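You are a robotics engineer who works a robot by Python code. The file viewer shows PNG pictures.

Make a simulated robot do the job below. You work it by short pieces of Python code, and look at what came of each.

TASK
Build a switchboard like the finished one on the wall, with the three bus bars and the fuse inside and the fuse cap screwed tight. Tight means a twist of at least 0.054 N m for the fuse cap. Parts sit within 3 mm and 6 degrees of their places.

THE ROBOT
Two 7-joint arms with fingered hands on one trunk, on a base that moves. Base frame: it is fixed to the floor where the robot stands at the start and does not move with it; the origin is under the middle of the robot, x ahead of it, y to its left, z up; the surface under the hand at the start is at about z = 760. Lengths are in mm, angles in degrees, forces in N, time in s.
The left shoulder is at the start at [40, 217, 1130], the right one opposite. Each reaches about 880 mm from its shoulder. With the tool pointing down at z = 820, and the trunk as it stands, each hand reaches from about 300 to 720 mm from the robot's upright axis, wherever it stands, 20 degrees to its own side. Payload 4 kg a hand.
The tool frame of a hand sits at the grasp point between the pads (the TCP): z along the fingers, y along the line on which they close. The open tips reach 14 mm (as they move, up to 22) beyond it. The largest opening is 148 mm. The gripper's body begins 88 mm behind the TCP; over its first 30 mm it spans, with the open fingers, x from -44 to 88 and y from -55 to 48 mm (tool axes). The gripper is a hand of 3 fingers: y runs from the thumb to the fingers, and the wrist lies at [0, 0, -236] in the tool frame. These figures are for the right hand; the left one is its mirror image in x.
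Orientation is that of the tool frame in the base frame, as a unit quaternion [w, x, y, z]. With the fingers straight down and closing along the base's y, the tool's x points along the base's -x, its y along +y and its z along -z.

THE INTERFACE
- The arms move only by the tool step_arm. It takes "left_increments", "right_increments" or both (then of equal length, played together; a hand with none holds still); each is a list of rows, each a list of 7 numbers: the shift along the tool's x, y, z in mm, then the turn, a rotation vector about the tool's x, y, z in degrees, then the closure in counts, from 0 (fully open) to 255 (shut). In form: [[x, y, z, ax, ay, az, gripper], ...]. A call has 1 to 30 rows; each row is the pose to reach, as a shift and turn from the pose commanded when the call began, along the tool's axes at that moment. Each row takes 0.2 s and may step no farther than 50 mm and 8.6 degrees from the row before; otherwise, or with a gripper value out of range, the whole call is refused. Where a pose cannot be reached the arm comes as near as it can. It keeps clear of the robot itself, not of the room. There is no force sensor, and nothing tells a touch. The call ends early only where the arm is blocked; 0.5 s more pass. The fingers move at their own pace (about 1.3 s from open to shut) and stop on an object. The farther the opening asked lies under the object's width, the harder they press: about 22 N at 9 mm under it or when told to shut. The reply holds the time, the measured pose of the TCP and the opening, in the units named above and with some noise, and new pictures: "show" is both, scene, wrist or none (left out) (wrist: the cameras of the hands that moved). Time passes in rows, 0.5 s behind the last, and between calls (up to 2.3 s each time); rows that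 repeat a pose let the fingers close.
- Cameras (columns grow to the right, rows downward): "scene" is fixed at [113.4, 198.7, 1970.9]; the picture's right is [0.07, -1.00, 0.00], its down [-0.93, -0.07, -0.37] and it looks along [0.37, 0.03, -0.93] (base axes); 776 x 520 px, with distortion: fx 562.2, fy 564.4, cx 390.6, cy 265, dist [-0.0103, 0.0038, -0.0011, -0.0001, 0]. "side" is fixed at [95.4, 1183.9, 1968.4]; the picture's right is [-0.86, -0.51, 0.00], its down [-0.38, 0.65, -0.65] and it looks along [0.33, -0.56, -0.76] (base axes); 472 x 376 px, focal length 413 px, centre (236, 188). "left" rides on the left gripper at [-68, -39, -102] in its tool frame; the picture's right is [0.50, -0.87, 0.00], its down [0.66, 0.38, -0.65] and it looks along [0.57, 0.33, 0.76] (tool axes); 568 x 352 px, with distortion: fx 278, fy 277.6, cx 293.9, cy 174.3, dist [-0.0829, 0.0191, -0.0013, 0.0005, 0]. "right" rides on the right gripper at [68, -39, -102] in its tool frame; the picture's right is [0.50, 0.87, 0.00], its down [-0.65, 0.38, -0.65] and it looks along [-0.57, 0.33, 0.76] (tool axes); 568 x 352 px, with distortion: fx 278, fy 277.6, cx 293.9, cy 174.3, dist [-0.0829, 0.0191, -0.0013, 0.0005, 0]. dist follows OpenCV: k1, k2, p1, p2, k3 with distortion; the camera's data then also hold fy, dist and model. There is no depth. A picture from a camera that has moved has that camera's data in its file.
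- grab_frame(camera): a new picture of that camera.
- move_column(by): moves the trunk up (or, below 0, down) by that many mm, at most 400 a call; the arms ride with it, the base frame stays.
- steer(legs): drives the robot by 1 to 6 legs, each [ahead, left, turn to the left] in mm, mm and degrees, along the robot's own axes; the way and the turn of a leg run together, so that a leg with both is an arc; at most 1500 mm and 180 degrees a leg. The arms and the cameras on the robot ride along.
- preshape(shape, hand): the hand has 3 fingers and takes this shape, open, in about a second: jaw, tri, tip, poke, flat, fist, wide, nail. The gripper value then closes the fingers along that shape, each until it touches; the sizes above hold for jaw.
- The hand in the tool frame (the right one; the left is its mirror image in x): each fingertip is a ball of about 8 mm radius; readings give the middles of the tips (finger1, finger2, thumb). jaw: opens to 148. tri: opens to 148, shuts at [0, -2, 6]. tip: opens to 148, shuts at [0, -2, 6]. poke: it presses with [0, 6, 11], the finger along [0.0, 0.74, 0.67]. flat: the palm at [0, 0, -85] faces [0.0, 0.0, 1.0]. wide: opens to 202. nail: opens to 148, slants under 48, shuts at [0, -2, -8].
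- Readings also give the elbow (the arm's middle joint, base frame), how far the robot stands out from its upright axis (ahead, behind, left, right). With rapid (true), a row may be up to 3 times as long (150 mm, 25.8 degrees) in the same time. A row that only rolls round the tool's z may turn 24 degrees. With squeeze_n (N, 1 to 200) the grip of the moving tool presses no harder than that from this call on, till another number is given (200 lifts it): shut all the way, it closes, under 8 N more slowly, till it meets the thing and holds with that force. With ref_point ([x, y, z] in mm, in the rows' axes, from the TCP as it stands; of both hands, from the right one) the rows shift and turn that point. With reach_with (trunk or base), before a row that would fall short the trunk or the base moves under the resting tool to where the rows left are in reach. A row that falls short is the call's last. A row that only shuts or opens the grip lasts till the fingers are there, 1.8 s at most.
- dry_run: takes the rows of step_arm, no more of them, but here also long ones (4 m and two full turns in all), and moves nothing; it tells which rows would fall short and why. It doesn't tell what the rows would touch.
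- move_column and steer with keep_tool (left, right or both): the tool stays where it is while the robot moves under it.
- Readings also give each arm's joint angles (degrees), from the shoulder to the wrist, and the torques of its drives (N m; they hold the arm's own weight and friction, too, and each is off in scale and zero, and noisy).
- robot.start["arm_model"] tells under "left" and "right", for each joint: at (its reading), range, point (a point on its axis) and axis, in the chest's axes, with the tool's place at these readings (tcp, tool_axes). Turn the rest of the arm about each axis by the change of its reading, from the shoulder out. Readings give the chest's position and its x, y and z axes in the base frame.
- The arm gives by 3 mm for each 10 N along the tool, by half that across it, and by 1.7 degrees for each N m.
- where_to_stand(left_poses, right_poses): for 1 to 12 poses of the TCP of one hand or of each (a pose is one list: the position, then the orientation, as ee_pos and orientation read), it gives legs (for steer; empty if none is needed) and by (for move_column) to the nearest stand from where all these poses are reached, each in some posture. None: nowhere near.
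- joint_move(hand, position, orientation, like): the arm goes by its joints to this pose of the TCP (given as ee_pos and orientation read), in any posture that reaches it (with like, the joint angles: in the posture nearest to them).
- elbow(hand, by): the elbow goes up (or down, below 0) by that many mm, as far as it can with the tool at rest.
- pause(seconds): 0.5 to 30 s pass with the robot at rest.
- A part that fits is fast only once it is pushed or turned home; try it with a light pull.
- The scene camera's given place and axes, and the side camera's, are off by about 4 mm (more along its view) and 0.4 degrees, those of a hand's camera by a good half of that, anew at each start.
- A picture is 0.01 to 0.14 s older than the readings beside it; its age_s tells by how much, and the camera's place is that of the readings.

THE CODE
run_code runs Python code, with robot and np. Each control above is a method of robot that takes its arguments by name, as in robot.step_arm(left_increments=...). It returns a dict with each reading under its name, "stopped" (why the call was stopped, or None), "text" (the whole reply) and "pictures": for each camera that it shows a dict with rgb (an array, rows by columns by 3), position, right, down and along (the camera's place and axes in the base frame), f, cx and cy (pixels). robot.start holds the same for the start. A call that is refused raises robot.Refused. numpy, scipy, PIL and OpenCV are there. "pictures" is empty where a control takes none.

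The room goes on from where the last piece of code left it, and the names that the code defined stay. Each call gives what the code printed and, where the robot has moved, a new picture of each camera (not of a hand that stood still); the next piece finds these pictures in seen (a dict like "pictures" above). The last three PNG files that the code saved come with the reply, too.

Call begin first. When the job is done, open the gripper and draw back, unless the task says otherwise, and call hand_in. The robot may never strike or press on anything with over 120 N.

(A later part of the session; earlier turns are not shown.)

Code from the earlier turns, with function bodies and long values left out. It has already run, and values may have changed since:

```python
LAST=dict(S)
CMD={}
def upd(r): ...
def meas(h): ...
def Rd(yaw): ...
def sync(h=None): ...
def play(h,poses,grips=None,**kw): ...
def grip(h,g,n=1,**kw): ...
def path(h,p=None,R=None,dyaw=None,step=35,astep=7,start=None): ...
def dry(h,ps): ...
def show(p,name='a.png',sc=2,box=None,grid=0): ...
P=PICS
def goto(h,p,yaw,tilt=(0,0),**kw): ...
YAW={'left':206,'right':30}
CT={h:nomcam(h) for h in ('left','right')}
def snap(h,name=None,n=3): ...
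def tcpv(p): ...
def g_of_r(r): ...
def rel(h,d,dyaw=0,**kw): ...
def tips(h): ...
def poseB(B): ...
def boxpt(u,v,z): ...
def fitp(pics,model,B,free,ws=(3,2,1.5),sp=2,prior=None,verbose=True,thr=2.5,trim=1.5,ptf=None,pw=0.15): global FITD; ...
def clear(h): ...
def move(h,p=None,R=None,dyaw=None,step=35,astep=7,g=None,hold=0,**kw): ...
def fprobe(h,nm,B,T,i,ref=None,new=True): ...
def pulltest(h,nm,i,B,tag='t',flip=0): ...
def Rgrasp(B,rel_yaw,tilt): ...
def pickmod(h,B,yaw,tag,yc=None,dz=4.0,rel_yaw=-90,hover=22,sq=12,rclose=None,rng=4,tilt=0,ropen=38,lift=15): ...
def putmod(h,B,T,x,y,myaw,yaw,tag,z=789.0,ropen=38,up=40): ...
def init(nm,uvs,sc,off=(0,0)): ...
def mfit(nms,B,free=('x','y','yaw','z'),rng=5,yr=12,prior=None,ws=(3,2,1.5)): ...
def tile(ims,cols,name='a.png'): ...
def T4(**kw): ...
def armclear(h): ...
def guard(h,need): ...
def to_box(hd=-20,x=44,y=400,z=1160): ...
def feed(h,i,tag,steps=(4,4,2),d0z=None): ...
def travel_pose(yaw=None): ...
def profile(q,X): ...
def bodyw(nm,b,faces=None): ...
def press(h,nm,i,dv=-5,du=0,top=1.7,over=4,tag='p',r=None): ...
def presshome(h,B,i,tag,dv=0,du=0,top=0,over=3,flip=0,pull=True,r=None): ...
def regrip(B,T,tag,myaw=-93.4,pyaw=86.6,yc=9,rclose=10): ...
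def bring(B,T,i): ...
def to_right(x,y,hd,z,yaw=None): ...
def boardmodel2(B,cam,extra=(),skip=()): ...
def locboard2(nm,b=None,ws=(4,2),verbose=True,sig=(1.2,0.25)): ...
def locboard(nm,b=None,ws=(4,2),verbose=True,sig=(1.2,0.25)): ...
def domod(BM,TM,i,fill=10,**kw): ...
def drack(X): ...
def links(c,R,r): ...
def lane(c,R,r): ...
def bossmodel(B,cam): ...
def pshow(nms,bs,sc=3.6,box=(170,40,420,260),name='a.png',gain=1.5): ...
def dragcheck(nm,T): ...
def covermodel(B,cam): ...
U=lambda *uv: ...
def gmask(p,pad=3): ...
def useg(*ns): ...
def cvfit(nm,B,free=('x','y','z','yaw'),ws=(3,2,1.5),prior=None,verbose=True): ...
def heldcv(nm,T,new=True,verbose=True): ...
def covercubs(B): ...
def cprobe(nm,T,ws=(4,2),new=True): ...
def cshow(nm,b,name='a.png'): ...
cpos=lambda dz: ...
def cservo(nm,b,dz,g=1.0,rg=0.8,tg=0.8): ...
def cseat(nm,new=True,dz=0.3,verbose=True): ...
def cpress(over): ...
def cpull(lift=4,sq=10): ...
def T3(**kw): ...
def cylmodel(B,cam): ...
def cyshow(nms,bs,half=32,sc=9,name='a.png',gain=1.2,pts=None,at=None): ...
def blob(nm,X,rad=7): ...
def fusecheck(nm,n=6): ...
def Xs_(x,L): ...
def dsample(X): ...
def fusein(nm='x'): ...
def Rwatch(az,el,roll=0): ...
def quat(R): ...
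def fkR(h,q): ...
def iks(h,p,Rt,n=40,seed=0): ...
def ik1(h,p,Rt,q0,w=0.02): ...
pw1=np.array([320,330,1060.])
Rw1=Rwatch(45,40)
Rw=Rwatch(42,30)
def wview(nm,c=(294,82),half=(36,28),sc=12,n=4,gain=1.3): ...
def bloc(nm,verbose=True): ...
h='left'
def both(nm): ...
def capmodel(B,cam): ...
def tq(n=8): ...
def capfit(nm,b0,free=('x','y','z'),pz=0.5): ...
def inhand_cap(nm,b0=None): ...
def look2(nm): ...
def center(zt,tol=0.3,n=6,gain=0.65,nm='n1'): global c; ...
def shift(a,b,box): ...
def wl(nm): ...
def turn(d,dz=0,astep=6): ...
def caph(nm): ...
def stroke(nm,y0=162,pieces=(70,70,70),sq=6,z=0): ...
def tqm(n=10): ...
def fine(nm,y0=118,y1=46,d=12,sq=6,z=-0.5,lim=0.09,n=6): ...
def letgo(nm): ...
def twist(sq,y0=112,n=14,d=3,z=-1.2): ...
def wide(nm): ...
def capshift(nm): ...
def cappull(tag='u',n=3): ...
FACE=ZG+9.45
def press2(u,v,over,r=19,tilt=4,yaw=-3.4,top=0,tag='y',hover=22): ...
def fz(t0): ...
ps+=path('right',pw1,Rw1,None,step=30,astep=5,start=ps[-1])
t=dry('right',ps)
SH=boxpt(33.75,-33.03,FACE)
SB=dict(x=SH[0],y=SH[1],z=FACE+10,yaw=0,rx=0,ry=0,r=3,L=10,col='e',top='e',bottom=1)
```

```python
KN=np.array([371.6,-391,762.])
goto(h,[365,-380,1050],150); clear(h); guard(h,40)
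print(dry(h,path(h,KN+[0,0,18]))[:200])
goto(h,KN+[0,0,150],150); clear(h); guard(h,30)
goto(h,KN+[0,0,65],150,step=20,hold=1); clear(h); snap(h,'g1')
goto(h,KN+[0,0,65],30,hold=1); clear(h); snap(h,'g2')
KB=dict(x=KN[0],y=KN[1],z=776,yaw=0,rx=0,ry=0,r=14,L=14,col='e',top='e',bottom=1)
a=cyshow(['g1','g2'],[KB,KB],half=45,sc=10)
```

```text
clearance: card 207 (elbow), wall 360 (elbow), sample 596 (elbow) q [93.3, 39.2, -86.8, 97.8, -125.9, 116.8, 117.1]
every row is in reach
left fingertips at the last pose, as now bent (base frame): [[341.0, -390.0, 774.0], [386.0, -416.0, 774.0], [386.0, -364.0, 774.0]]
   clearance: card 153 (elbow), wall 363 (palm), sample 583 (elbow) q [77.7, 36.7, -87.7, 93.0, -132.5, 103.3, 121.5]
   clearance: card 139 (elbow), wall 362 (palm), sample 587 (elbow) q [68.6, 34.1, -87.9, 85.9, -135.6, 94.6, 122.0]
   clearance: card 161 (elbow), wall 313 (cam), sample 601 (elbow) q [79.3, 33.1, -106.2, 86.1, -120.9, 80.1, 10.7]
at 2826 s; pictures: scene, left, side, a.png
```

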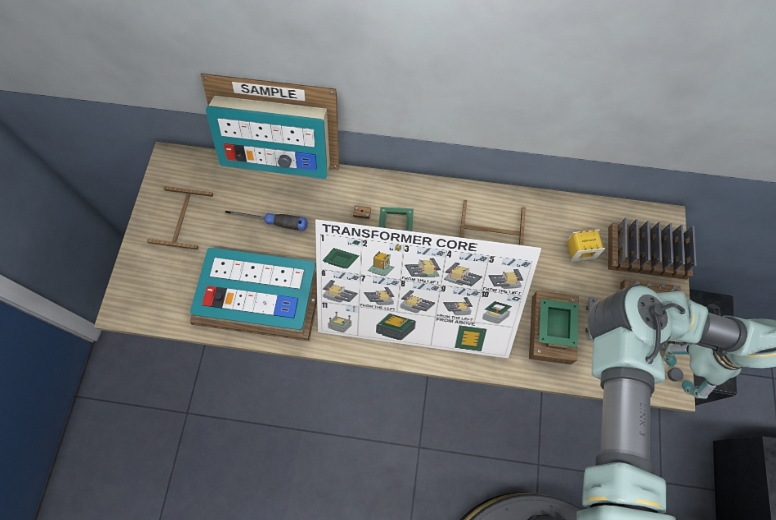

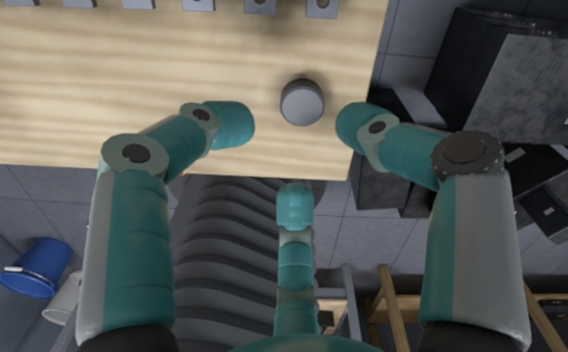

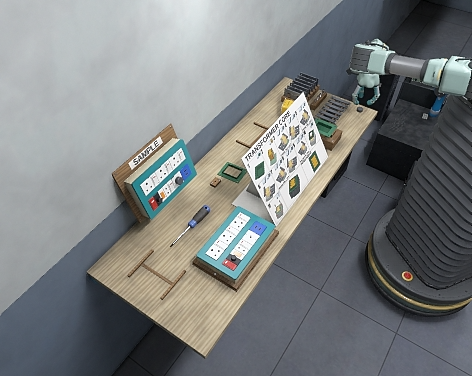

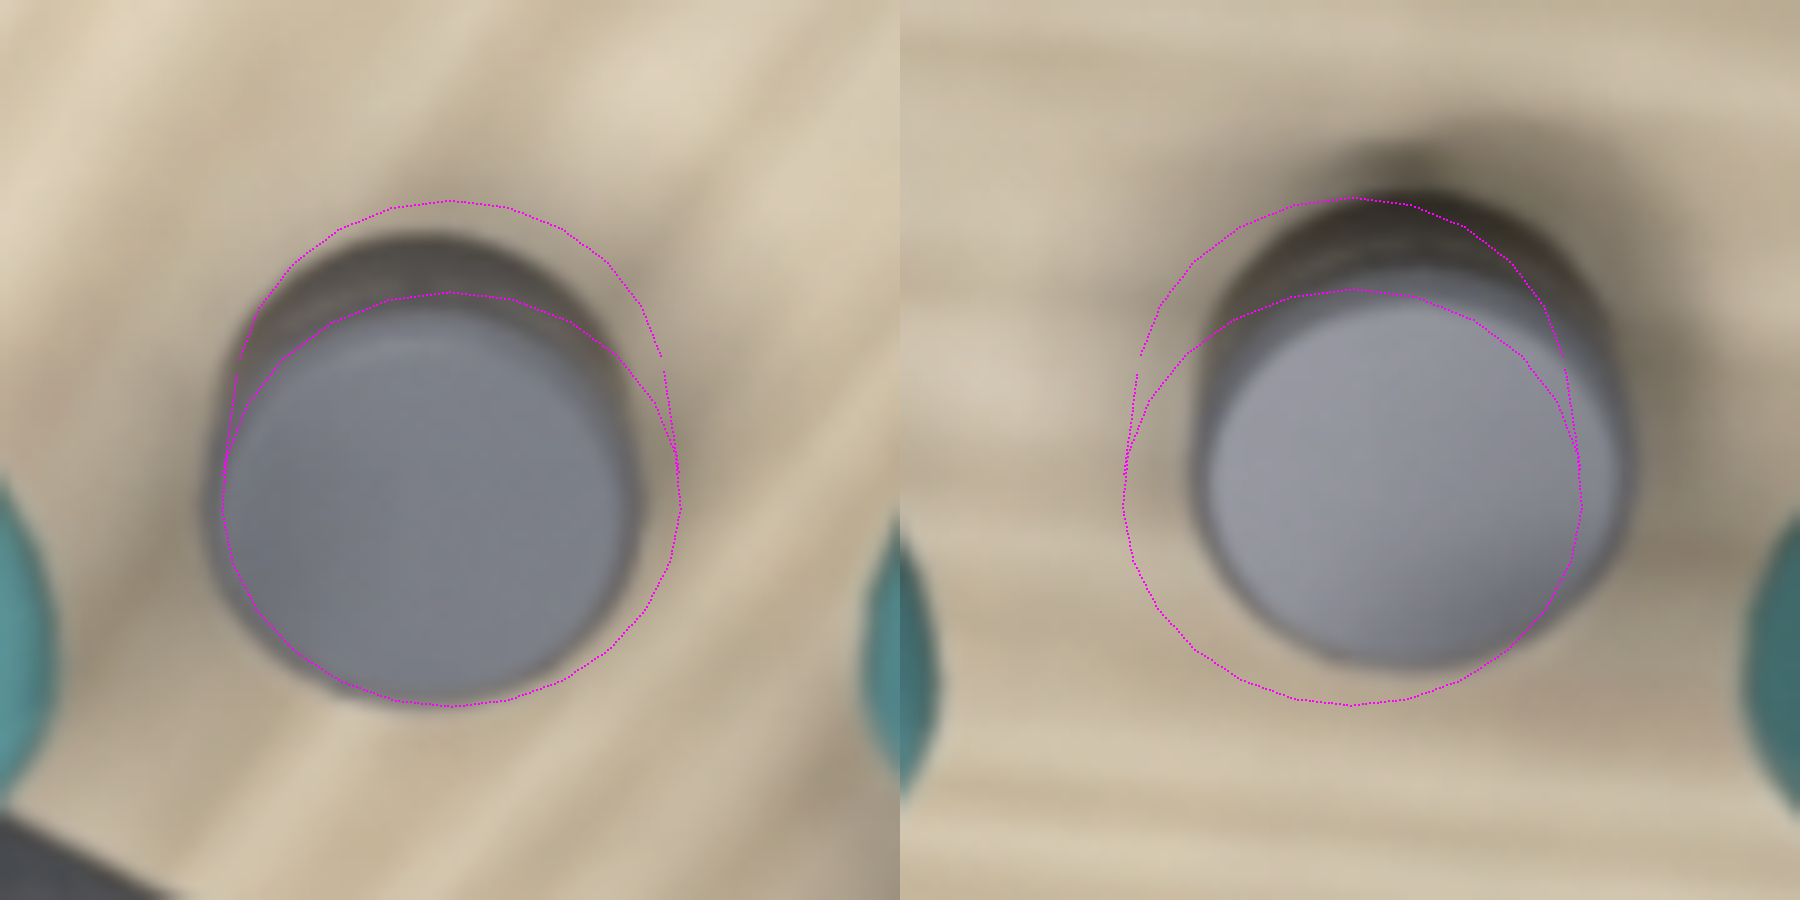

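```python
KB=dict(x=373.2,y=-394.5,z=774.5,yaw=0,rx=0,ry=0,r=13.7,L=13,col='e',top='e',bottom=1)
KB=fitp(['g1','g2'],capmodel,KB,['x','y','z','r','L'],ws=(5,3,2),sp=1,trim=0.1)
goto(h,[KB['x'],KB['y'],KB['z']+28],30,step=10,hold=1); snap(h,'g3'); clear(h)
K3=fitp(['g3'],capmodel,KB,['x','y','z','L'],ws=(4,3,2),sp=1,trim=0.1,prior=dict(z=1))
a=cyshow(['g1','g2','g3'],[KB,KB,K3],half=40,sc=8); print(tcpv('g3')[0],CMD[h][0])
```

```text
fit n [136, 136] med [0.19, 0.19] x=371.41(0.03) y=-394.59(0.04) z=771.65(0.13) r=14.11(0.04) L=11.63(0.28)
   clearance: card 158 (elbow), wall 315 (cam), sample 607 (elbow) q [76.3, 31.4, -106.1, 82.5, -121.4, 77.6, 10.6]
fit n [150] med [0.09] x=370.11(0.25) y=-394.63(0.03) z=771.74(0.34) L=12.23(0.29)
[ 369.85 -393.77  800.59] [ 371.41 -394.59  799.65]
at 2827 s; pictures: scene, left, side, a.png
```

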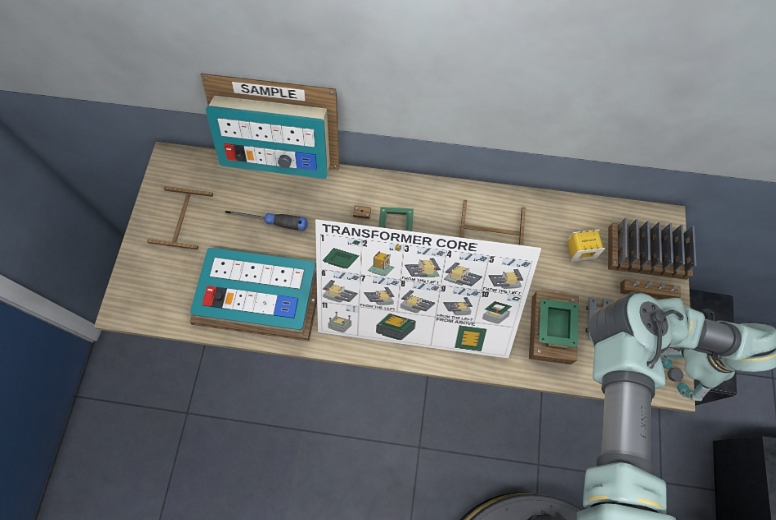

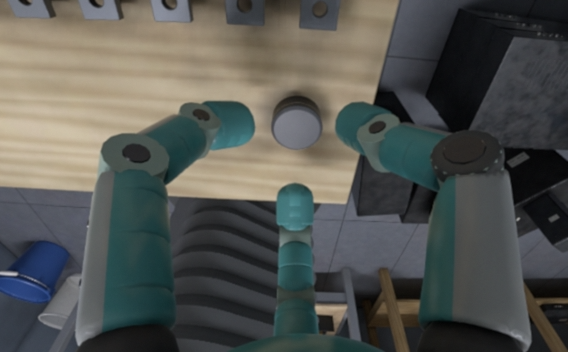

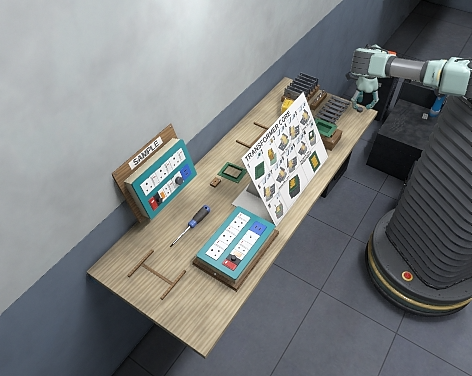

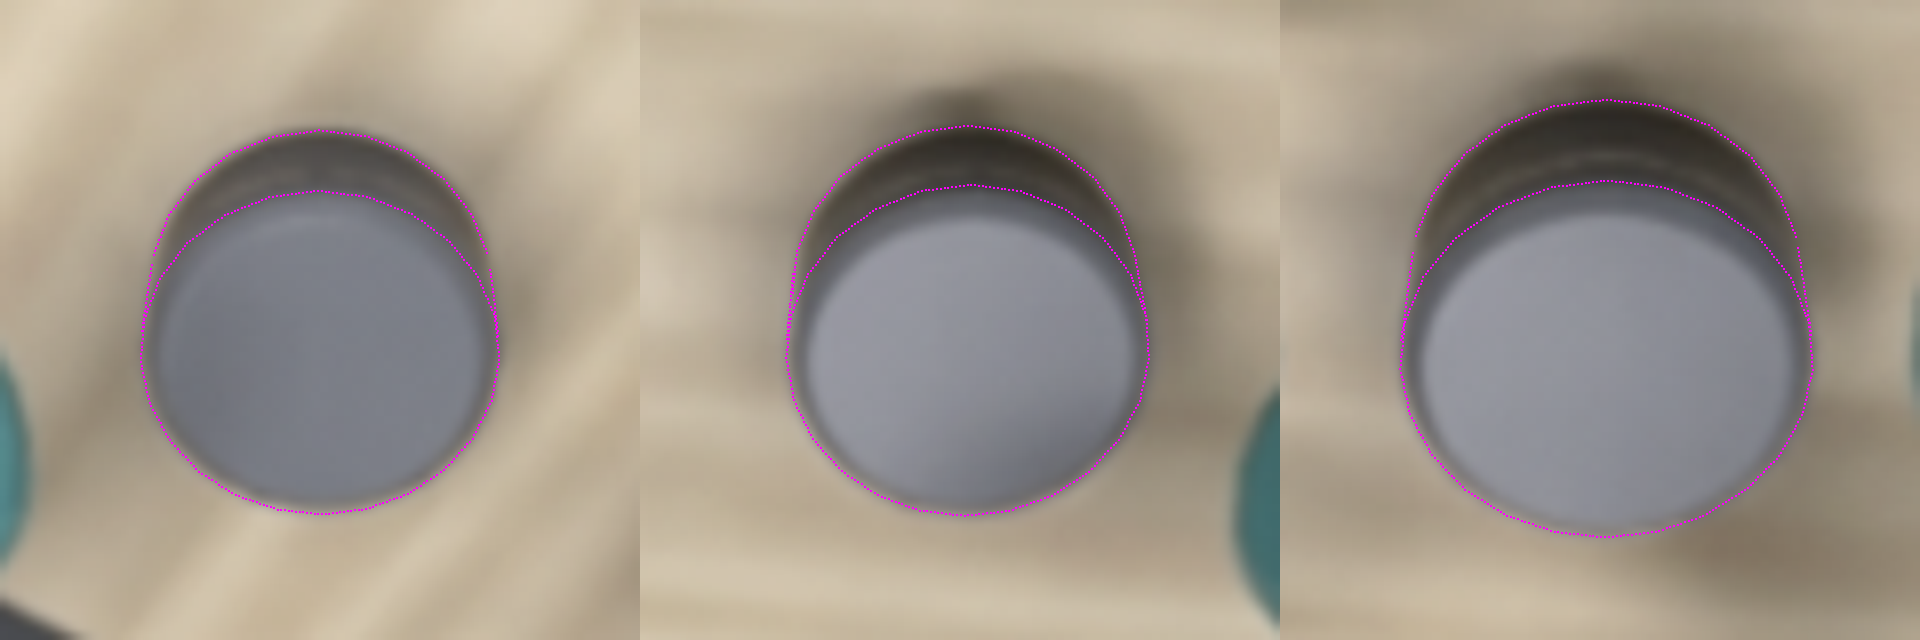

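```python
KB=dict(KB,r=14.05,L=12.0)
grip(h,g_of_r(26.5),n=2)
off=tcpv('g3')[0]-P['g3']['cmd'][0]; K3=capfit('g3',dict(K3,r=14.05,L=12.0),pz=1); print(K3['x'],K3['y'],K3['z'])
move(h,np.array([K3['x'],K3['y'],K3['z']+4.3+3])-off,step=5,hold=1)
for i in range(4):
    snap(h,'g4'); K4=capfit('g4',K3,pz=1); e=tcpv('g4')[0]-np.array([K4['x'],K4['y'],K4['z']+4.3]); print('tcp-knob',e,K4['_med'],K4['_n'],K4['z'])
    if np.abs(e).max()<0.55: break
    if i<3: rel(h,-e*[0.75,0.75,0.8],step=2,hold=1)
cyshow(['g4'],[K4],half=60,sc=7); tips(h)
```

```text
370.60733994394906 -394.6258731430368 772.5274798888208
tcp-knob [-0.05  0.94  2.5 ] 0.14912752512614616 163 771.8195994781003
tcp-knob [ 0.08 -0.29  0.64] 0.1186973763210159 158 771.9840827077672
tcp-knob [ 0.58 -0.39  0.23] 0.14391272207414665 153 772.0569375009838
tcp-knob [-0.04  0.51 -0.18] 0.1436846624324351 156 772.3939975499112
  w 36.6 tips [[-22.5, 13.1, 6.5], [23.2, 13.1, 6.0], [-0.3, -26.4, 6.2]] r [26.04 26.64 26.4 ] tcp-cmd [-1.31  1.05  1.  ]
at 2834 s; pictures: scene, left, side, a.png
```

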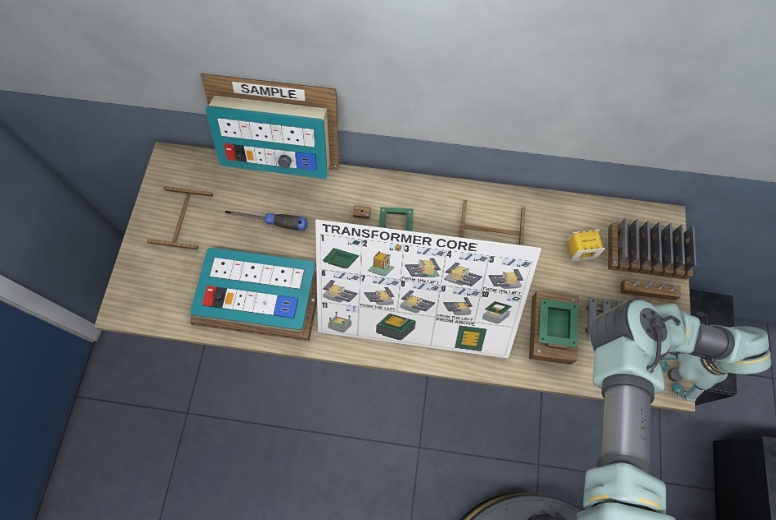

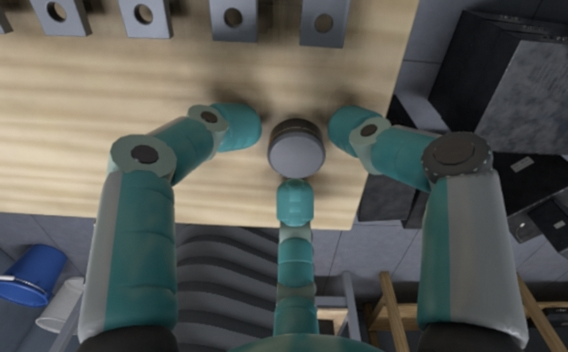

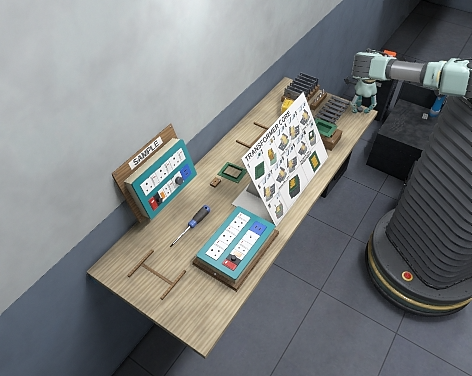

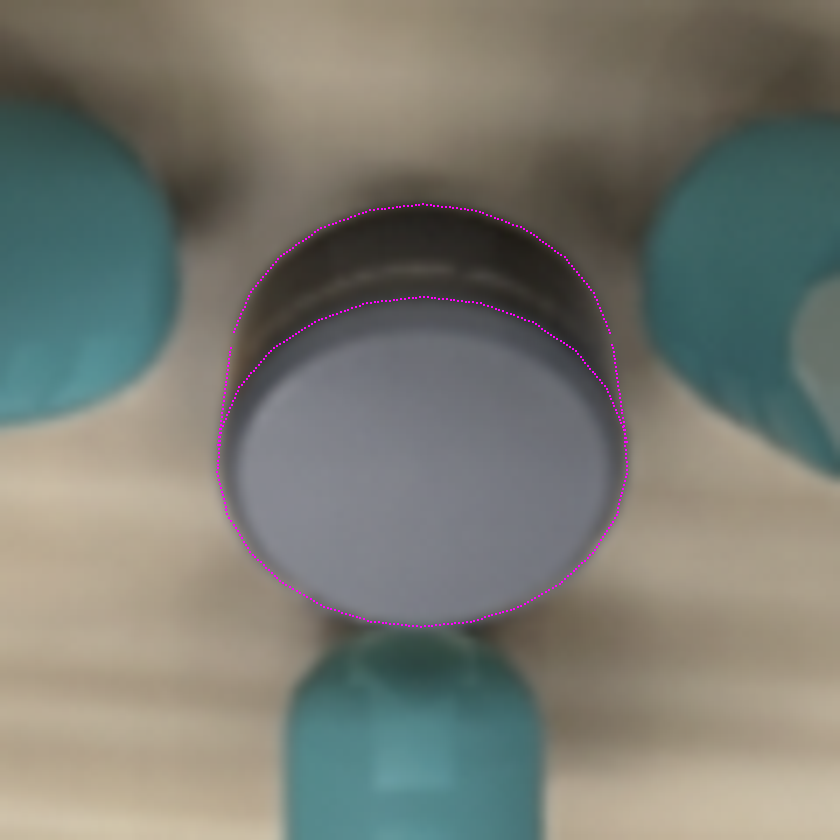

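```python
grip(h,255,n=4,squeeze_n=7); tips(h); snap(h,'g5')
rel(h,[0,0,10],step=3,hold=1); snap(h,'g6'); tips(h)
upd(robot.pause(seconds=20)); snap(h,'g7'); tips(h)
def inhand_knob(nm,T=None,free=('x','y','z','rx','ry')):
    c,R=tcpv(nm); b=dict(KB,x=c[0],y=c[1],z=c[2]-3.3,rx=0,ry=0)
    useg(nm)
    b=fitp([nm],capmodel,b,list(free),ws=(3,2,1.5),sp=1,trim=0.1,prior=dict(z=1,rx=3,ry=3),verbose=False)
    o,Rb=poseB(b); print(nm,'shoulder in tool',(o-c)@R,'foot',(o-Rb[:,2]*12-c)@R,'axis',Rb[:,2]@R*57.3,'med %.2f n %d'%(b['_med'],b['_n'])); return b
bs=[inhand_knob(n) for n in ('g5','g6','g7')]; cyshow(['g5','g6','g7'],bs,half=45,sc=7,at=(294,150))
print(shift('g6','g7',(272,135,320,178)))
```

```text
w 24.8 tips [[-18.0, 10.0, 5.2], [16.5, 9.8, 5.2], [0.1, -18.8, 5.7]] r [20.59 19.19 18.8 ] tcp-cmd [-1.31  1.05  1.  ]
  w 24.9 tips [[-18.0, 10.0, 5.2], [16.5, 9.8, 5.2], [-0.4, -20.1, 5.3]] r [20.59 19.19 20.1 ] tcp-cmd [-0.41  1.85  1.2 ]
  w 25.8 tips [[-18.0, 10.0, 5.2], [16.5, 9.8, 5.2], [0.4, -18.7, 4.8]] r [20.59 19.19 18.7 ] tcp-cmd [-0.41  1.85  1.1 ]
g5 shoulder in tool [-1.48 -0.62  2.79] foot [-1.5   0.07 14.77] axis [  0.13  -3.28 -57.21] med 0.10 n 65
g6 shoulder in tool [-1.47 -0.7   2.72] foot [-1.26 -0.32 14.71] axis [ -0.99  -1.84 -57.26] med 0.11 n 61
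g7 shoulder in tool [-1.6  -0.77  2.34] foot [-1.26 -0.53 14.33] axis [ -1.62  -1.16 -57.26] med 0.08 n 59
[-0.5   0.15]
at 2858 s; pictures: scene, left, side, a.png
```

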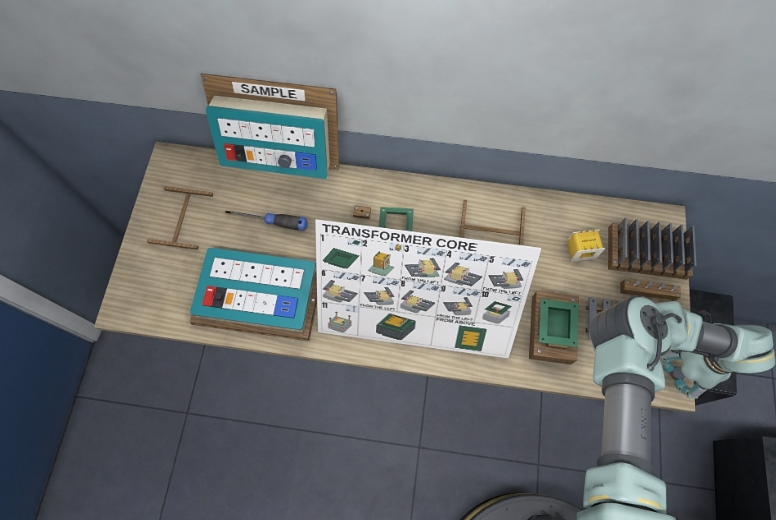

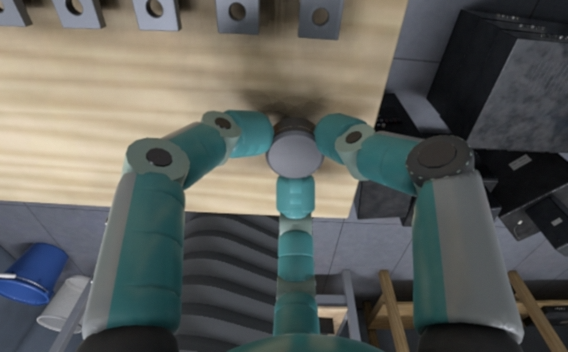

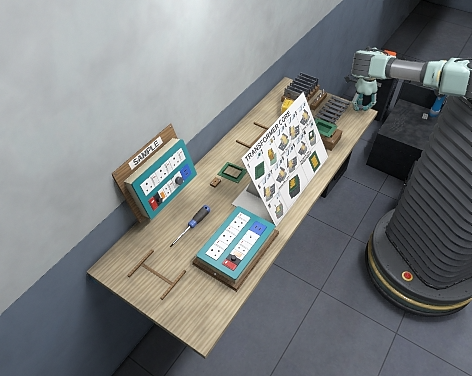

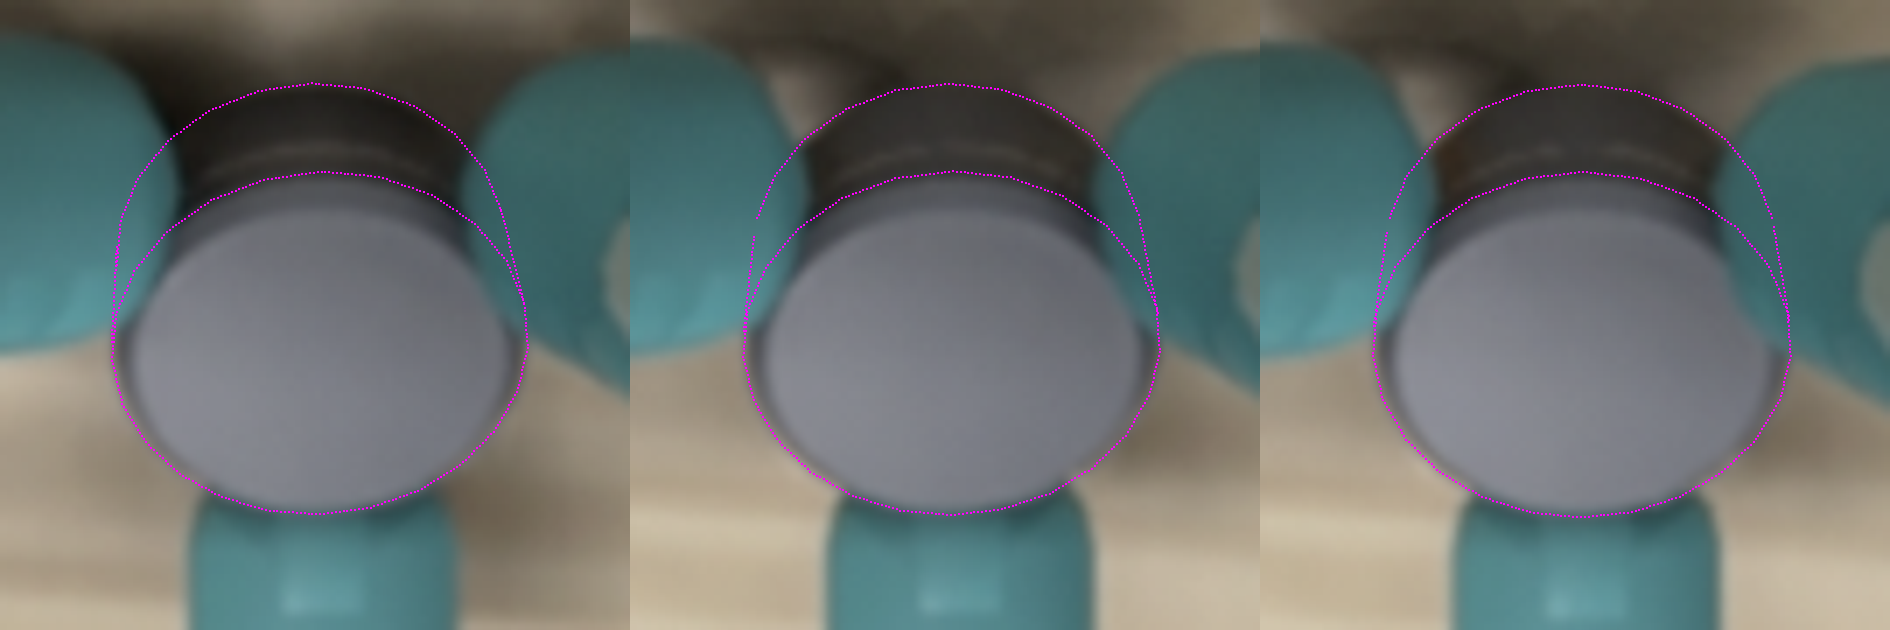

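```python
rel(h,[0,0,60],step=10); goto(h,KN+[-5,5,200],100,step=25); snap(h,'g8'); print(shift('g7','g8',(272,140,320,178))); tips(h)
goto(h,[355,-340,1100],120,step=25); clear(h); travel_pose(130); snap(h,'g9'); print(shift('g7','g9',(272,140,320,178)))
assert np.abs(shift('g7','g9',(272,140,320,178))).max()<2.5
to_box(hd=-20,x=-88,y=400,z=1180); snap(h,'g10'); print(shift('g7','g10',(272,140,320,178))); tips(h); print(CMD[h][0],YAW[h],CMD['right'][0])
```

```text
[-3.14 -1.17]
  w 24.2 tips [[-17.3, 9.9, 4.8], [15.9, 8.1, 5.6], [0.4, -18.7, 4.8]] r [19.93 17.84 18.7 ] tcp-cmd [-1.6  0.9 -0.7]
   clearance: card 244 (elbow), wall 366 (elbow), sample 591 (elbow) q [103.5, 44.4, -91.8, 104.3, -118.2, 116.9, 88.2]
   clearance: card 234 (palm), wall 396 (palm), sample 525 (elbow) q [106.7, 66.4, -91.9, 120.3, -119.4, 121.4, 90.4]
Traceback (most recent call last):
  File "code257", line 2, in <module>
    goto(h,[355,-340,1100],120,step=25); clear(h); travel_pose(130); snap(h,'g9'); print(shift('g7','g9',(272,140,320,178)))
                                                                                         ~~~~~^^^^^^^^^^^^^^^^^^^^^^^^^^^^^
  File "code229", line 4, in shift
    M=np.eye(2,3,dtype=np.float32); _,M=cv2.findTransformECC(A,B,M,cv2.MOTION_TRANSLATION,(3,100,1e-6),None,3); return np.round(M[:,2],2)
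                                        ~~~~~~~~~~~~~~~~~~~~^^^^^^^^^^^^^^^^^^^^^^^^^^^^^^^^^^^^^^^^^^^^^^^^^^
cv2.error: OpenCV(4.12.0) /io/opencv/modules/video/src/ecc.cpp:589: error: (-7:Iterations do not converge) The algorithm stopped before its convergence. The correlation is going to be minimized. Images may be uncorrelated or non-overlapped in function 'findTransformECC'
at 2867 s; pictures: scene, left, side
```

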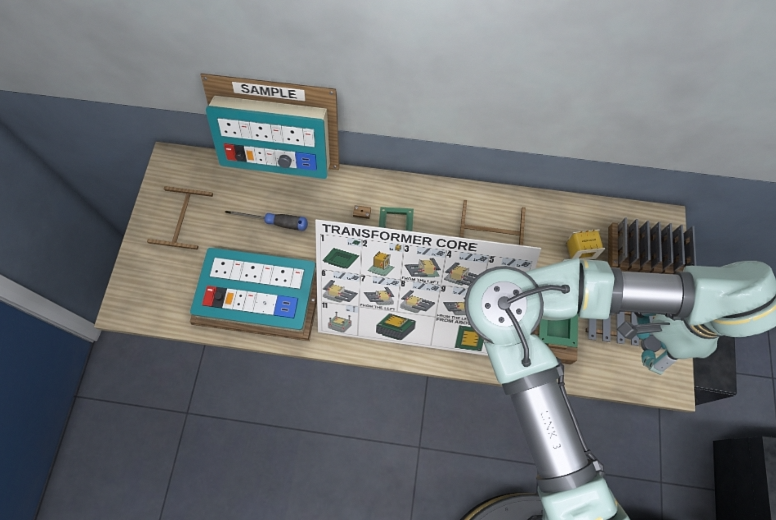

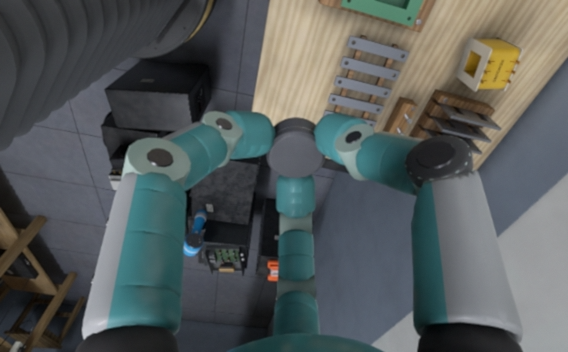

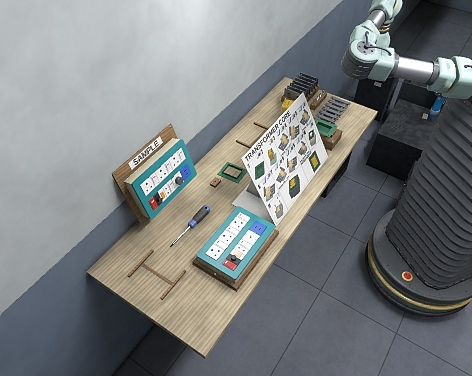

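```python
bs=[inhand_knob(n) for n in ('g7','g8','g9')]; cyshow(['g7','g8','g9'],[bs[0]]+[bs[1],bs[2]],half=45,sc=7,at=(294,150)); tips(h)
```

```text
g7 shoulder in tool [-1.6  -0.77  2.34] foot [-1.26 -0.53 14.33] axis [ -1.62  -1.16 -57.26] med 0.08 n 59
g8 shoulder in tool [-0.76 -0.36  4.21] foot [-0.13 -0.91 16.18] axis [ -2.98   2.62 -57.16] med 0.15 n 69
g9 shoulder in tool [-1.05 -0.8   2.54] foot [-0.86 -1.01 14.54] axis [ -0.9    1.02 -57.28] med 0.08 n 68
  w 24.8 tips [[-17.3, 9.9, 4.8], [15.9, 8.1, 5.6], [0.4, -18.7, 4.8]] r [19.93 17.84 18.7 ] tcp-cmd [-0.76 -0.52  0.9 ]
at 2867 s; pictures: a.png
```

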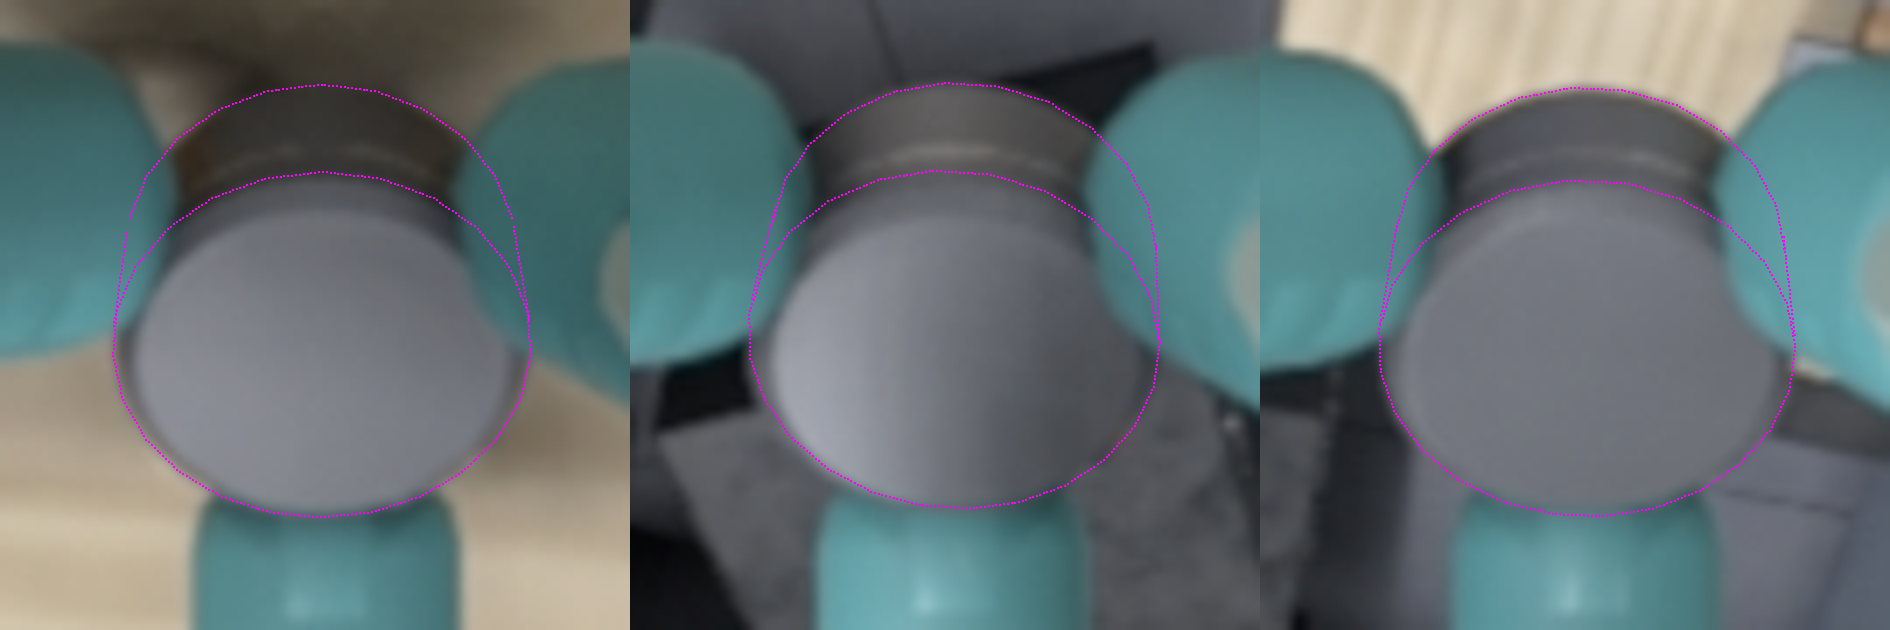

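```python
to_box(hd=-20,x=-88,y=400,z=1180); print(CMD[h][0],YAW[h],CMD['right'][0],LAST['left_joint angles'])
goto(h,[450,560,980],116.6); clear(h); guard(h,40)
goto(h,SH+[0,0,60],116.6,step=25,hold=1); clear(h)
snap(h,'g10'); c,R=bloc('g10'); print(c-SH); b=inhand_knob('g10'); tips(h); cyshow(['g10'],[b],half=45,sc=7,at=(294,150))
```

```text
base [-79.2 408.1 -20.4] edge gap 429.5676
   clearance: card 252 (palm), wall 387 (palm), sample 362 (palm) q [106.7, 66.3, -91.9, 120.3, -119.4, 121.5, 90.3]
[ 406.4  583.8 1101.7] 146.89763058074755
   clearance: card 223 (palm), wall 387 (palm), sample 334 (palm) q [106.9, 66.3, -92.0, 120.2, -119.3, 121.6, 90.2]
[ 406.4  582.  1038.3] 146.89763058074755 [ 105.5   49.1 1161.4] [106.9, 66.3, -92.0, 120.2, -119.3, 121.6, 90.2]
   clearance: card 165 (palm), wall 341 (palm), sample 264 (palm) q [100.1, 61.4, -96.5, 112.0, -120.1, 110.1, 62.0]
   clearance: card 85 (palm), wall 341 (palm), sample 228 (palm) q [85.0, 51.9, -96.0, 109.7, -126.2, 98.1, 75.7]
g10 tcp-HOLE [ -6.87 -99.61  54.43] tilt [-0.3  -0.22] sd [0.15 0.2  0.19] cmd-HOLE [  -6.02 -101.07   56.  ]
[-0.85  1.46 58.43]
g10 shoulder in tool [-0.39 -0.27  3.83] foot [-0.5  -0.25 15.83] axis [  0.5   -0.12 -57.3 ] med 0.07 n 66
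  w 23.7 tips [[-17.5, 10.1, 4.7], [16.2, 8.6, 6.3], [0.3, -18.5, 5.2]] r [20.21 18.34 18.5 ] tcp-cmd [-1.25  1.59 -2.13]
at 2877 s; pictures: scene, right, left, side, a.png
```

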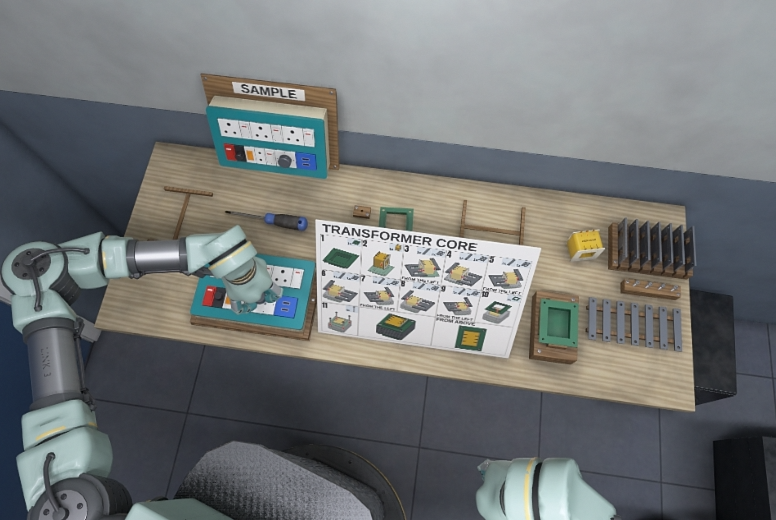

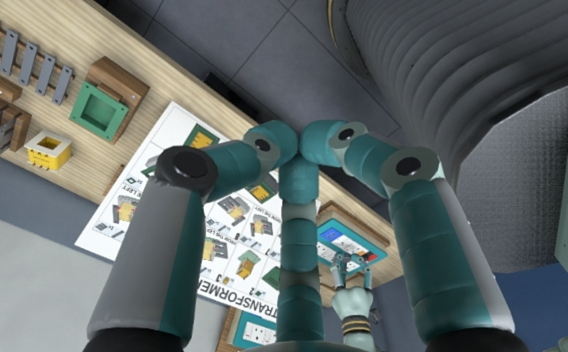

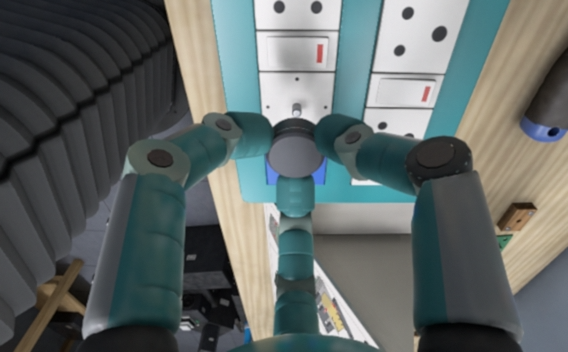

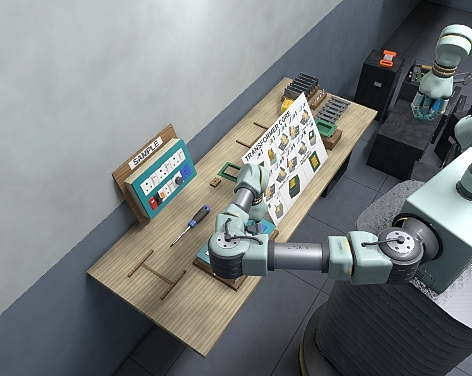

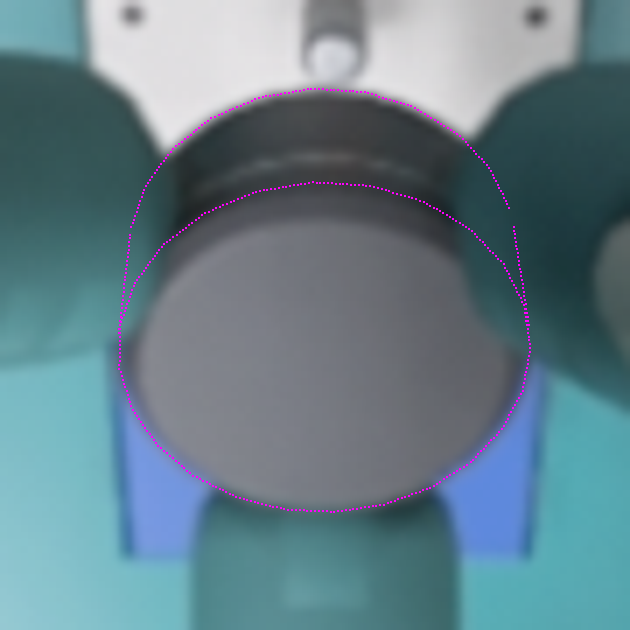

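```python
SB=fitp(['r1','r2','g10'],capmodel,dict(SB,z=FACE+8.5,L=8.5,r=2.9),['x','y','r','z','L'],ws=(2,1.5),sp=0.7,trim=0.05)
print('shaft vs nominal',SB['x']-SH[0],SB['y']-SH[1])
SX=np.array([SB['x'],SB['y'],FACE]); KF=np.array([-0.5,-0.25,15.8])
def kprobe(nm):
    snap(h,nm,n=2); c,R=bloc(nm,verbose=False); e=c+R@KF-SX; print(nm,'foot-shaft base',np.round(e,2),'tilt',np.round(R[:2,2]*57.3,1),'tcp-cmd z %.1f'%(c[2]-CMD[h][0][2]),'sd',P[nm]['sd'][:3]); return e
c,R=tcpv('g10'); e=c+R@KF-SX
rel(h,[-e[0],-e[1],14-e[2]],step=8,hold=1); e=kprobe('g11')
for i in range(5):
    if np.hypot(*e[:2])<0.35 and abs(e[2]-10.8)<0.8: break
    rel(h,[-0.65*e[0],-0.65*e[1],0.8*(10.8-e[2])],step=2,hold=1); e=kprobe('g11')
b=inhand_knob('g11'); cyshow(['g11'],[b],half=70,sc=6,at=(294,140))
```

```text
fit n [44, 44, 41] med [0.12, 0.13, 0.14] x=446.18(0.05) y=496.07(0.05) r=2.94(0.04) z=824.35(0.20) L=8.46(0.29)
shaft vs nominal 0.029999412615154597 0.15638687632468873
g11 foot-shaft base [-0.35 -0.2  14.8 ] tilt [-0.6 -0.2] tcp-cmd z -0.8 sd [0.07 0.1  0.13]
g11 foot-shaft base [ 0.59 -0.11 11.39] tilt [-0.5 -0.2] tcp-cmd z -1.0 sd [0.06 0.09 0.12]
g11 foot-shaft base [ 0.51 -0.54 11.04] tilt [-0.5 -0.2] tcp-cmd z -0.9 sd [0.06 0.09 0.12]
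g11 foot-shaft base [ 0.26 -0.11 10.66] tilt [-0.5 -0.2] tcp-cmd z -1.0 sd [0.06 0.09 0.12]
g11 shoulder in tool [-0.91 -1.35  2.69] foot [-1.01 -1.05 14.69] axis [  0.44  -1.43 -57.28] med 0.10 n 63
at 2882 s; pictures: scene, left, side, a.png
```

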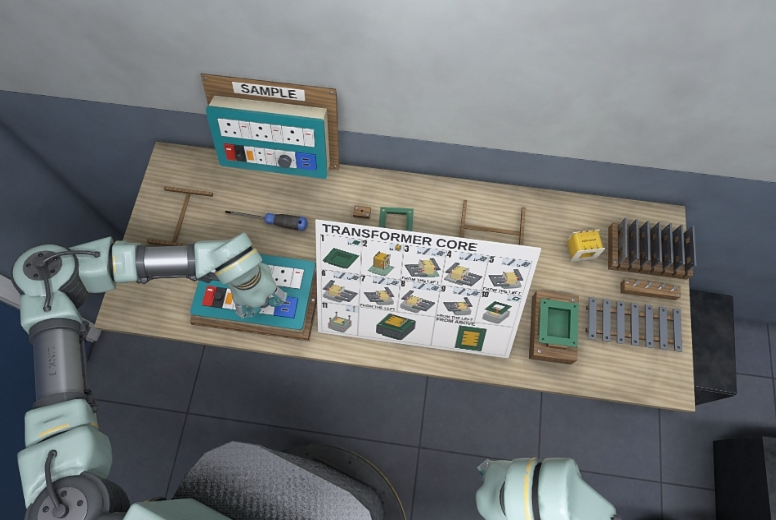

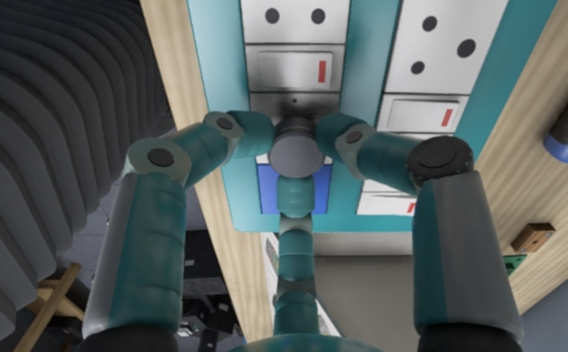

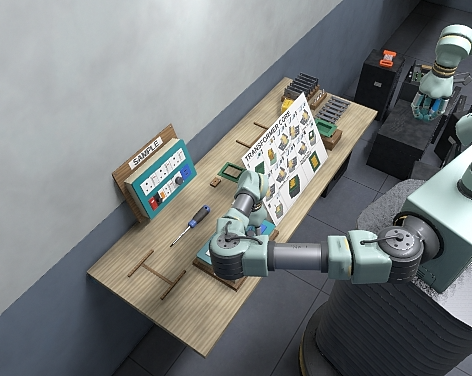

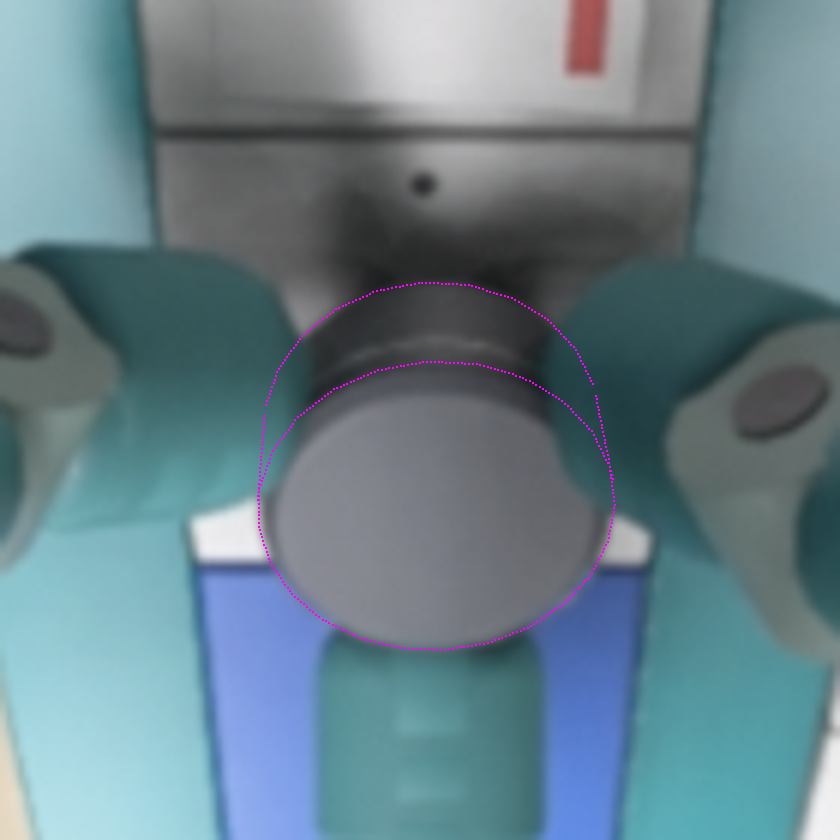

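```python
def kf(nm):
    b=inhand_knob(nm); c,R=tcpv(nm); o,Rb=poseB(b); f=(o-Rb[:,2]*12-c)@R; ray_=f-CT[h][0]; return f+ray_*(15.6-f[2])/ray_[2]
KF=kf('g11'); print(KF); c,R=tcpv('g11'); e=c+R@KF-SX; print(e); ims=[]
for i in range(3):
    rel(h,[-0.6*e[0],-0.6*e[1],-1.8],step=0.9,hold=1); e=kprobe('g12'); k=kf('g12'); print('    in hand',k); ims.append(show(P['g12'],None,5,(234,85,354,195)))
tile(ims,3); tips(h)
```

```text
g11 shoulder in tool [-0.91 -1.35  2.69] foot [-1.01 -1.05 14.69] axis [  0.44  -1.43 -57.28] med 0.10 n 63
[-0.48 -0.75 15.6 ]
[ 0.72  0.1  10.86]
g12 foot-shaft base [-0.48 -0.57  9.45] tilt [-0.5 -0.2] tcp-cmd z -0.6 sd [0.06 0.09 0.13]
g12 shoulder in tool [-0.92 -1.29  2.78] foot [-0.94 -1.07 14.78] axis [  0.13  -1.02 -57.29] med 0.11 n 63
    in hand [-0.47 -0.8  15.6 ]
g12 foot-shaft base [ 0.02 -0.7   7.29] tilt [-0.5 -0.2] tcp-cmd z -1.0 sd [0.05 0.09 0.12]
g12 shoulder in tool [-0.84 -1.1   2.81] foot [-1.08 -0.86 14.8 ] axis [  1.15  -1.12 -57.28] med 0.10 n 65
    in hand [-0.62 -0.6  15.6 ]
g12 foot-shaft base [ 0.46 -0.13  6.81] tilt [-0.5 -0.2] tcp-cmd z 0.3 sd [0.05 0.09 0.12]
g12 shoulder in tool [-0.58 -0.68  3.2 ] foot [-0.66 -0.47 15.2 ] axis [  0.39  -0.98 -57.29] med 0.06 n 63
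    in hand [-0.43 -0.34 15.6 ]
  w 25.0 tips [[-17.0, 9.4, 4.7], [16.5, 8.9, 6.1], [0.2, -18.6, 4.8]] r [19.43 18.75 18.6 ] tcp-cmd [-0.58 -0.57  1.06]
at 2887 s; pictures: scene, left, side, a.png
```

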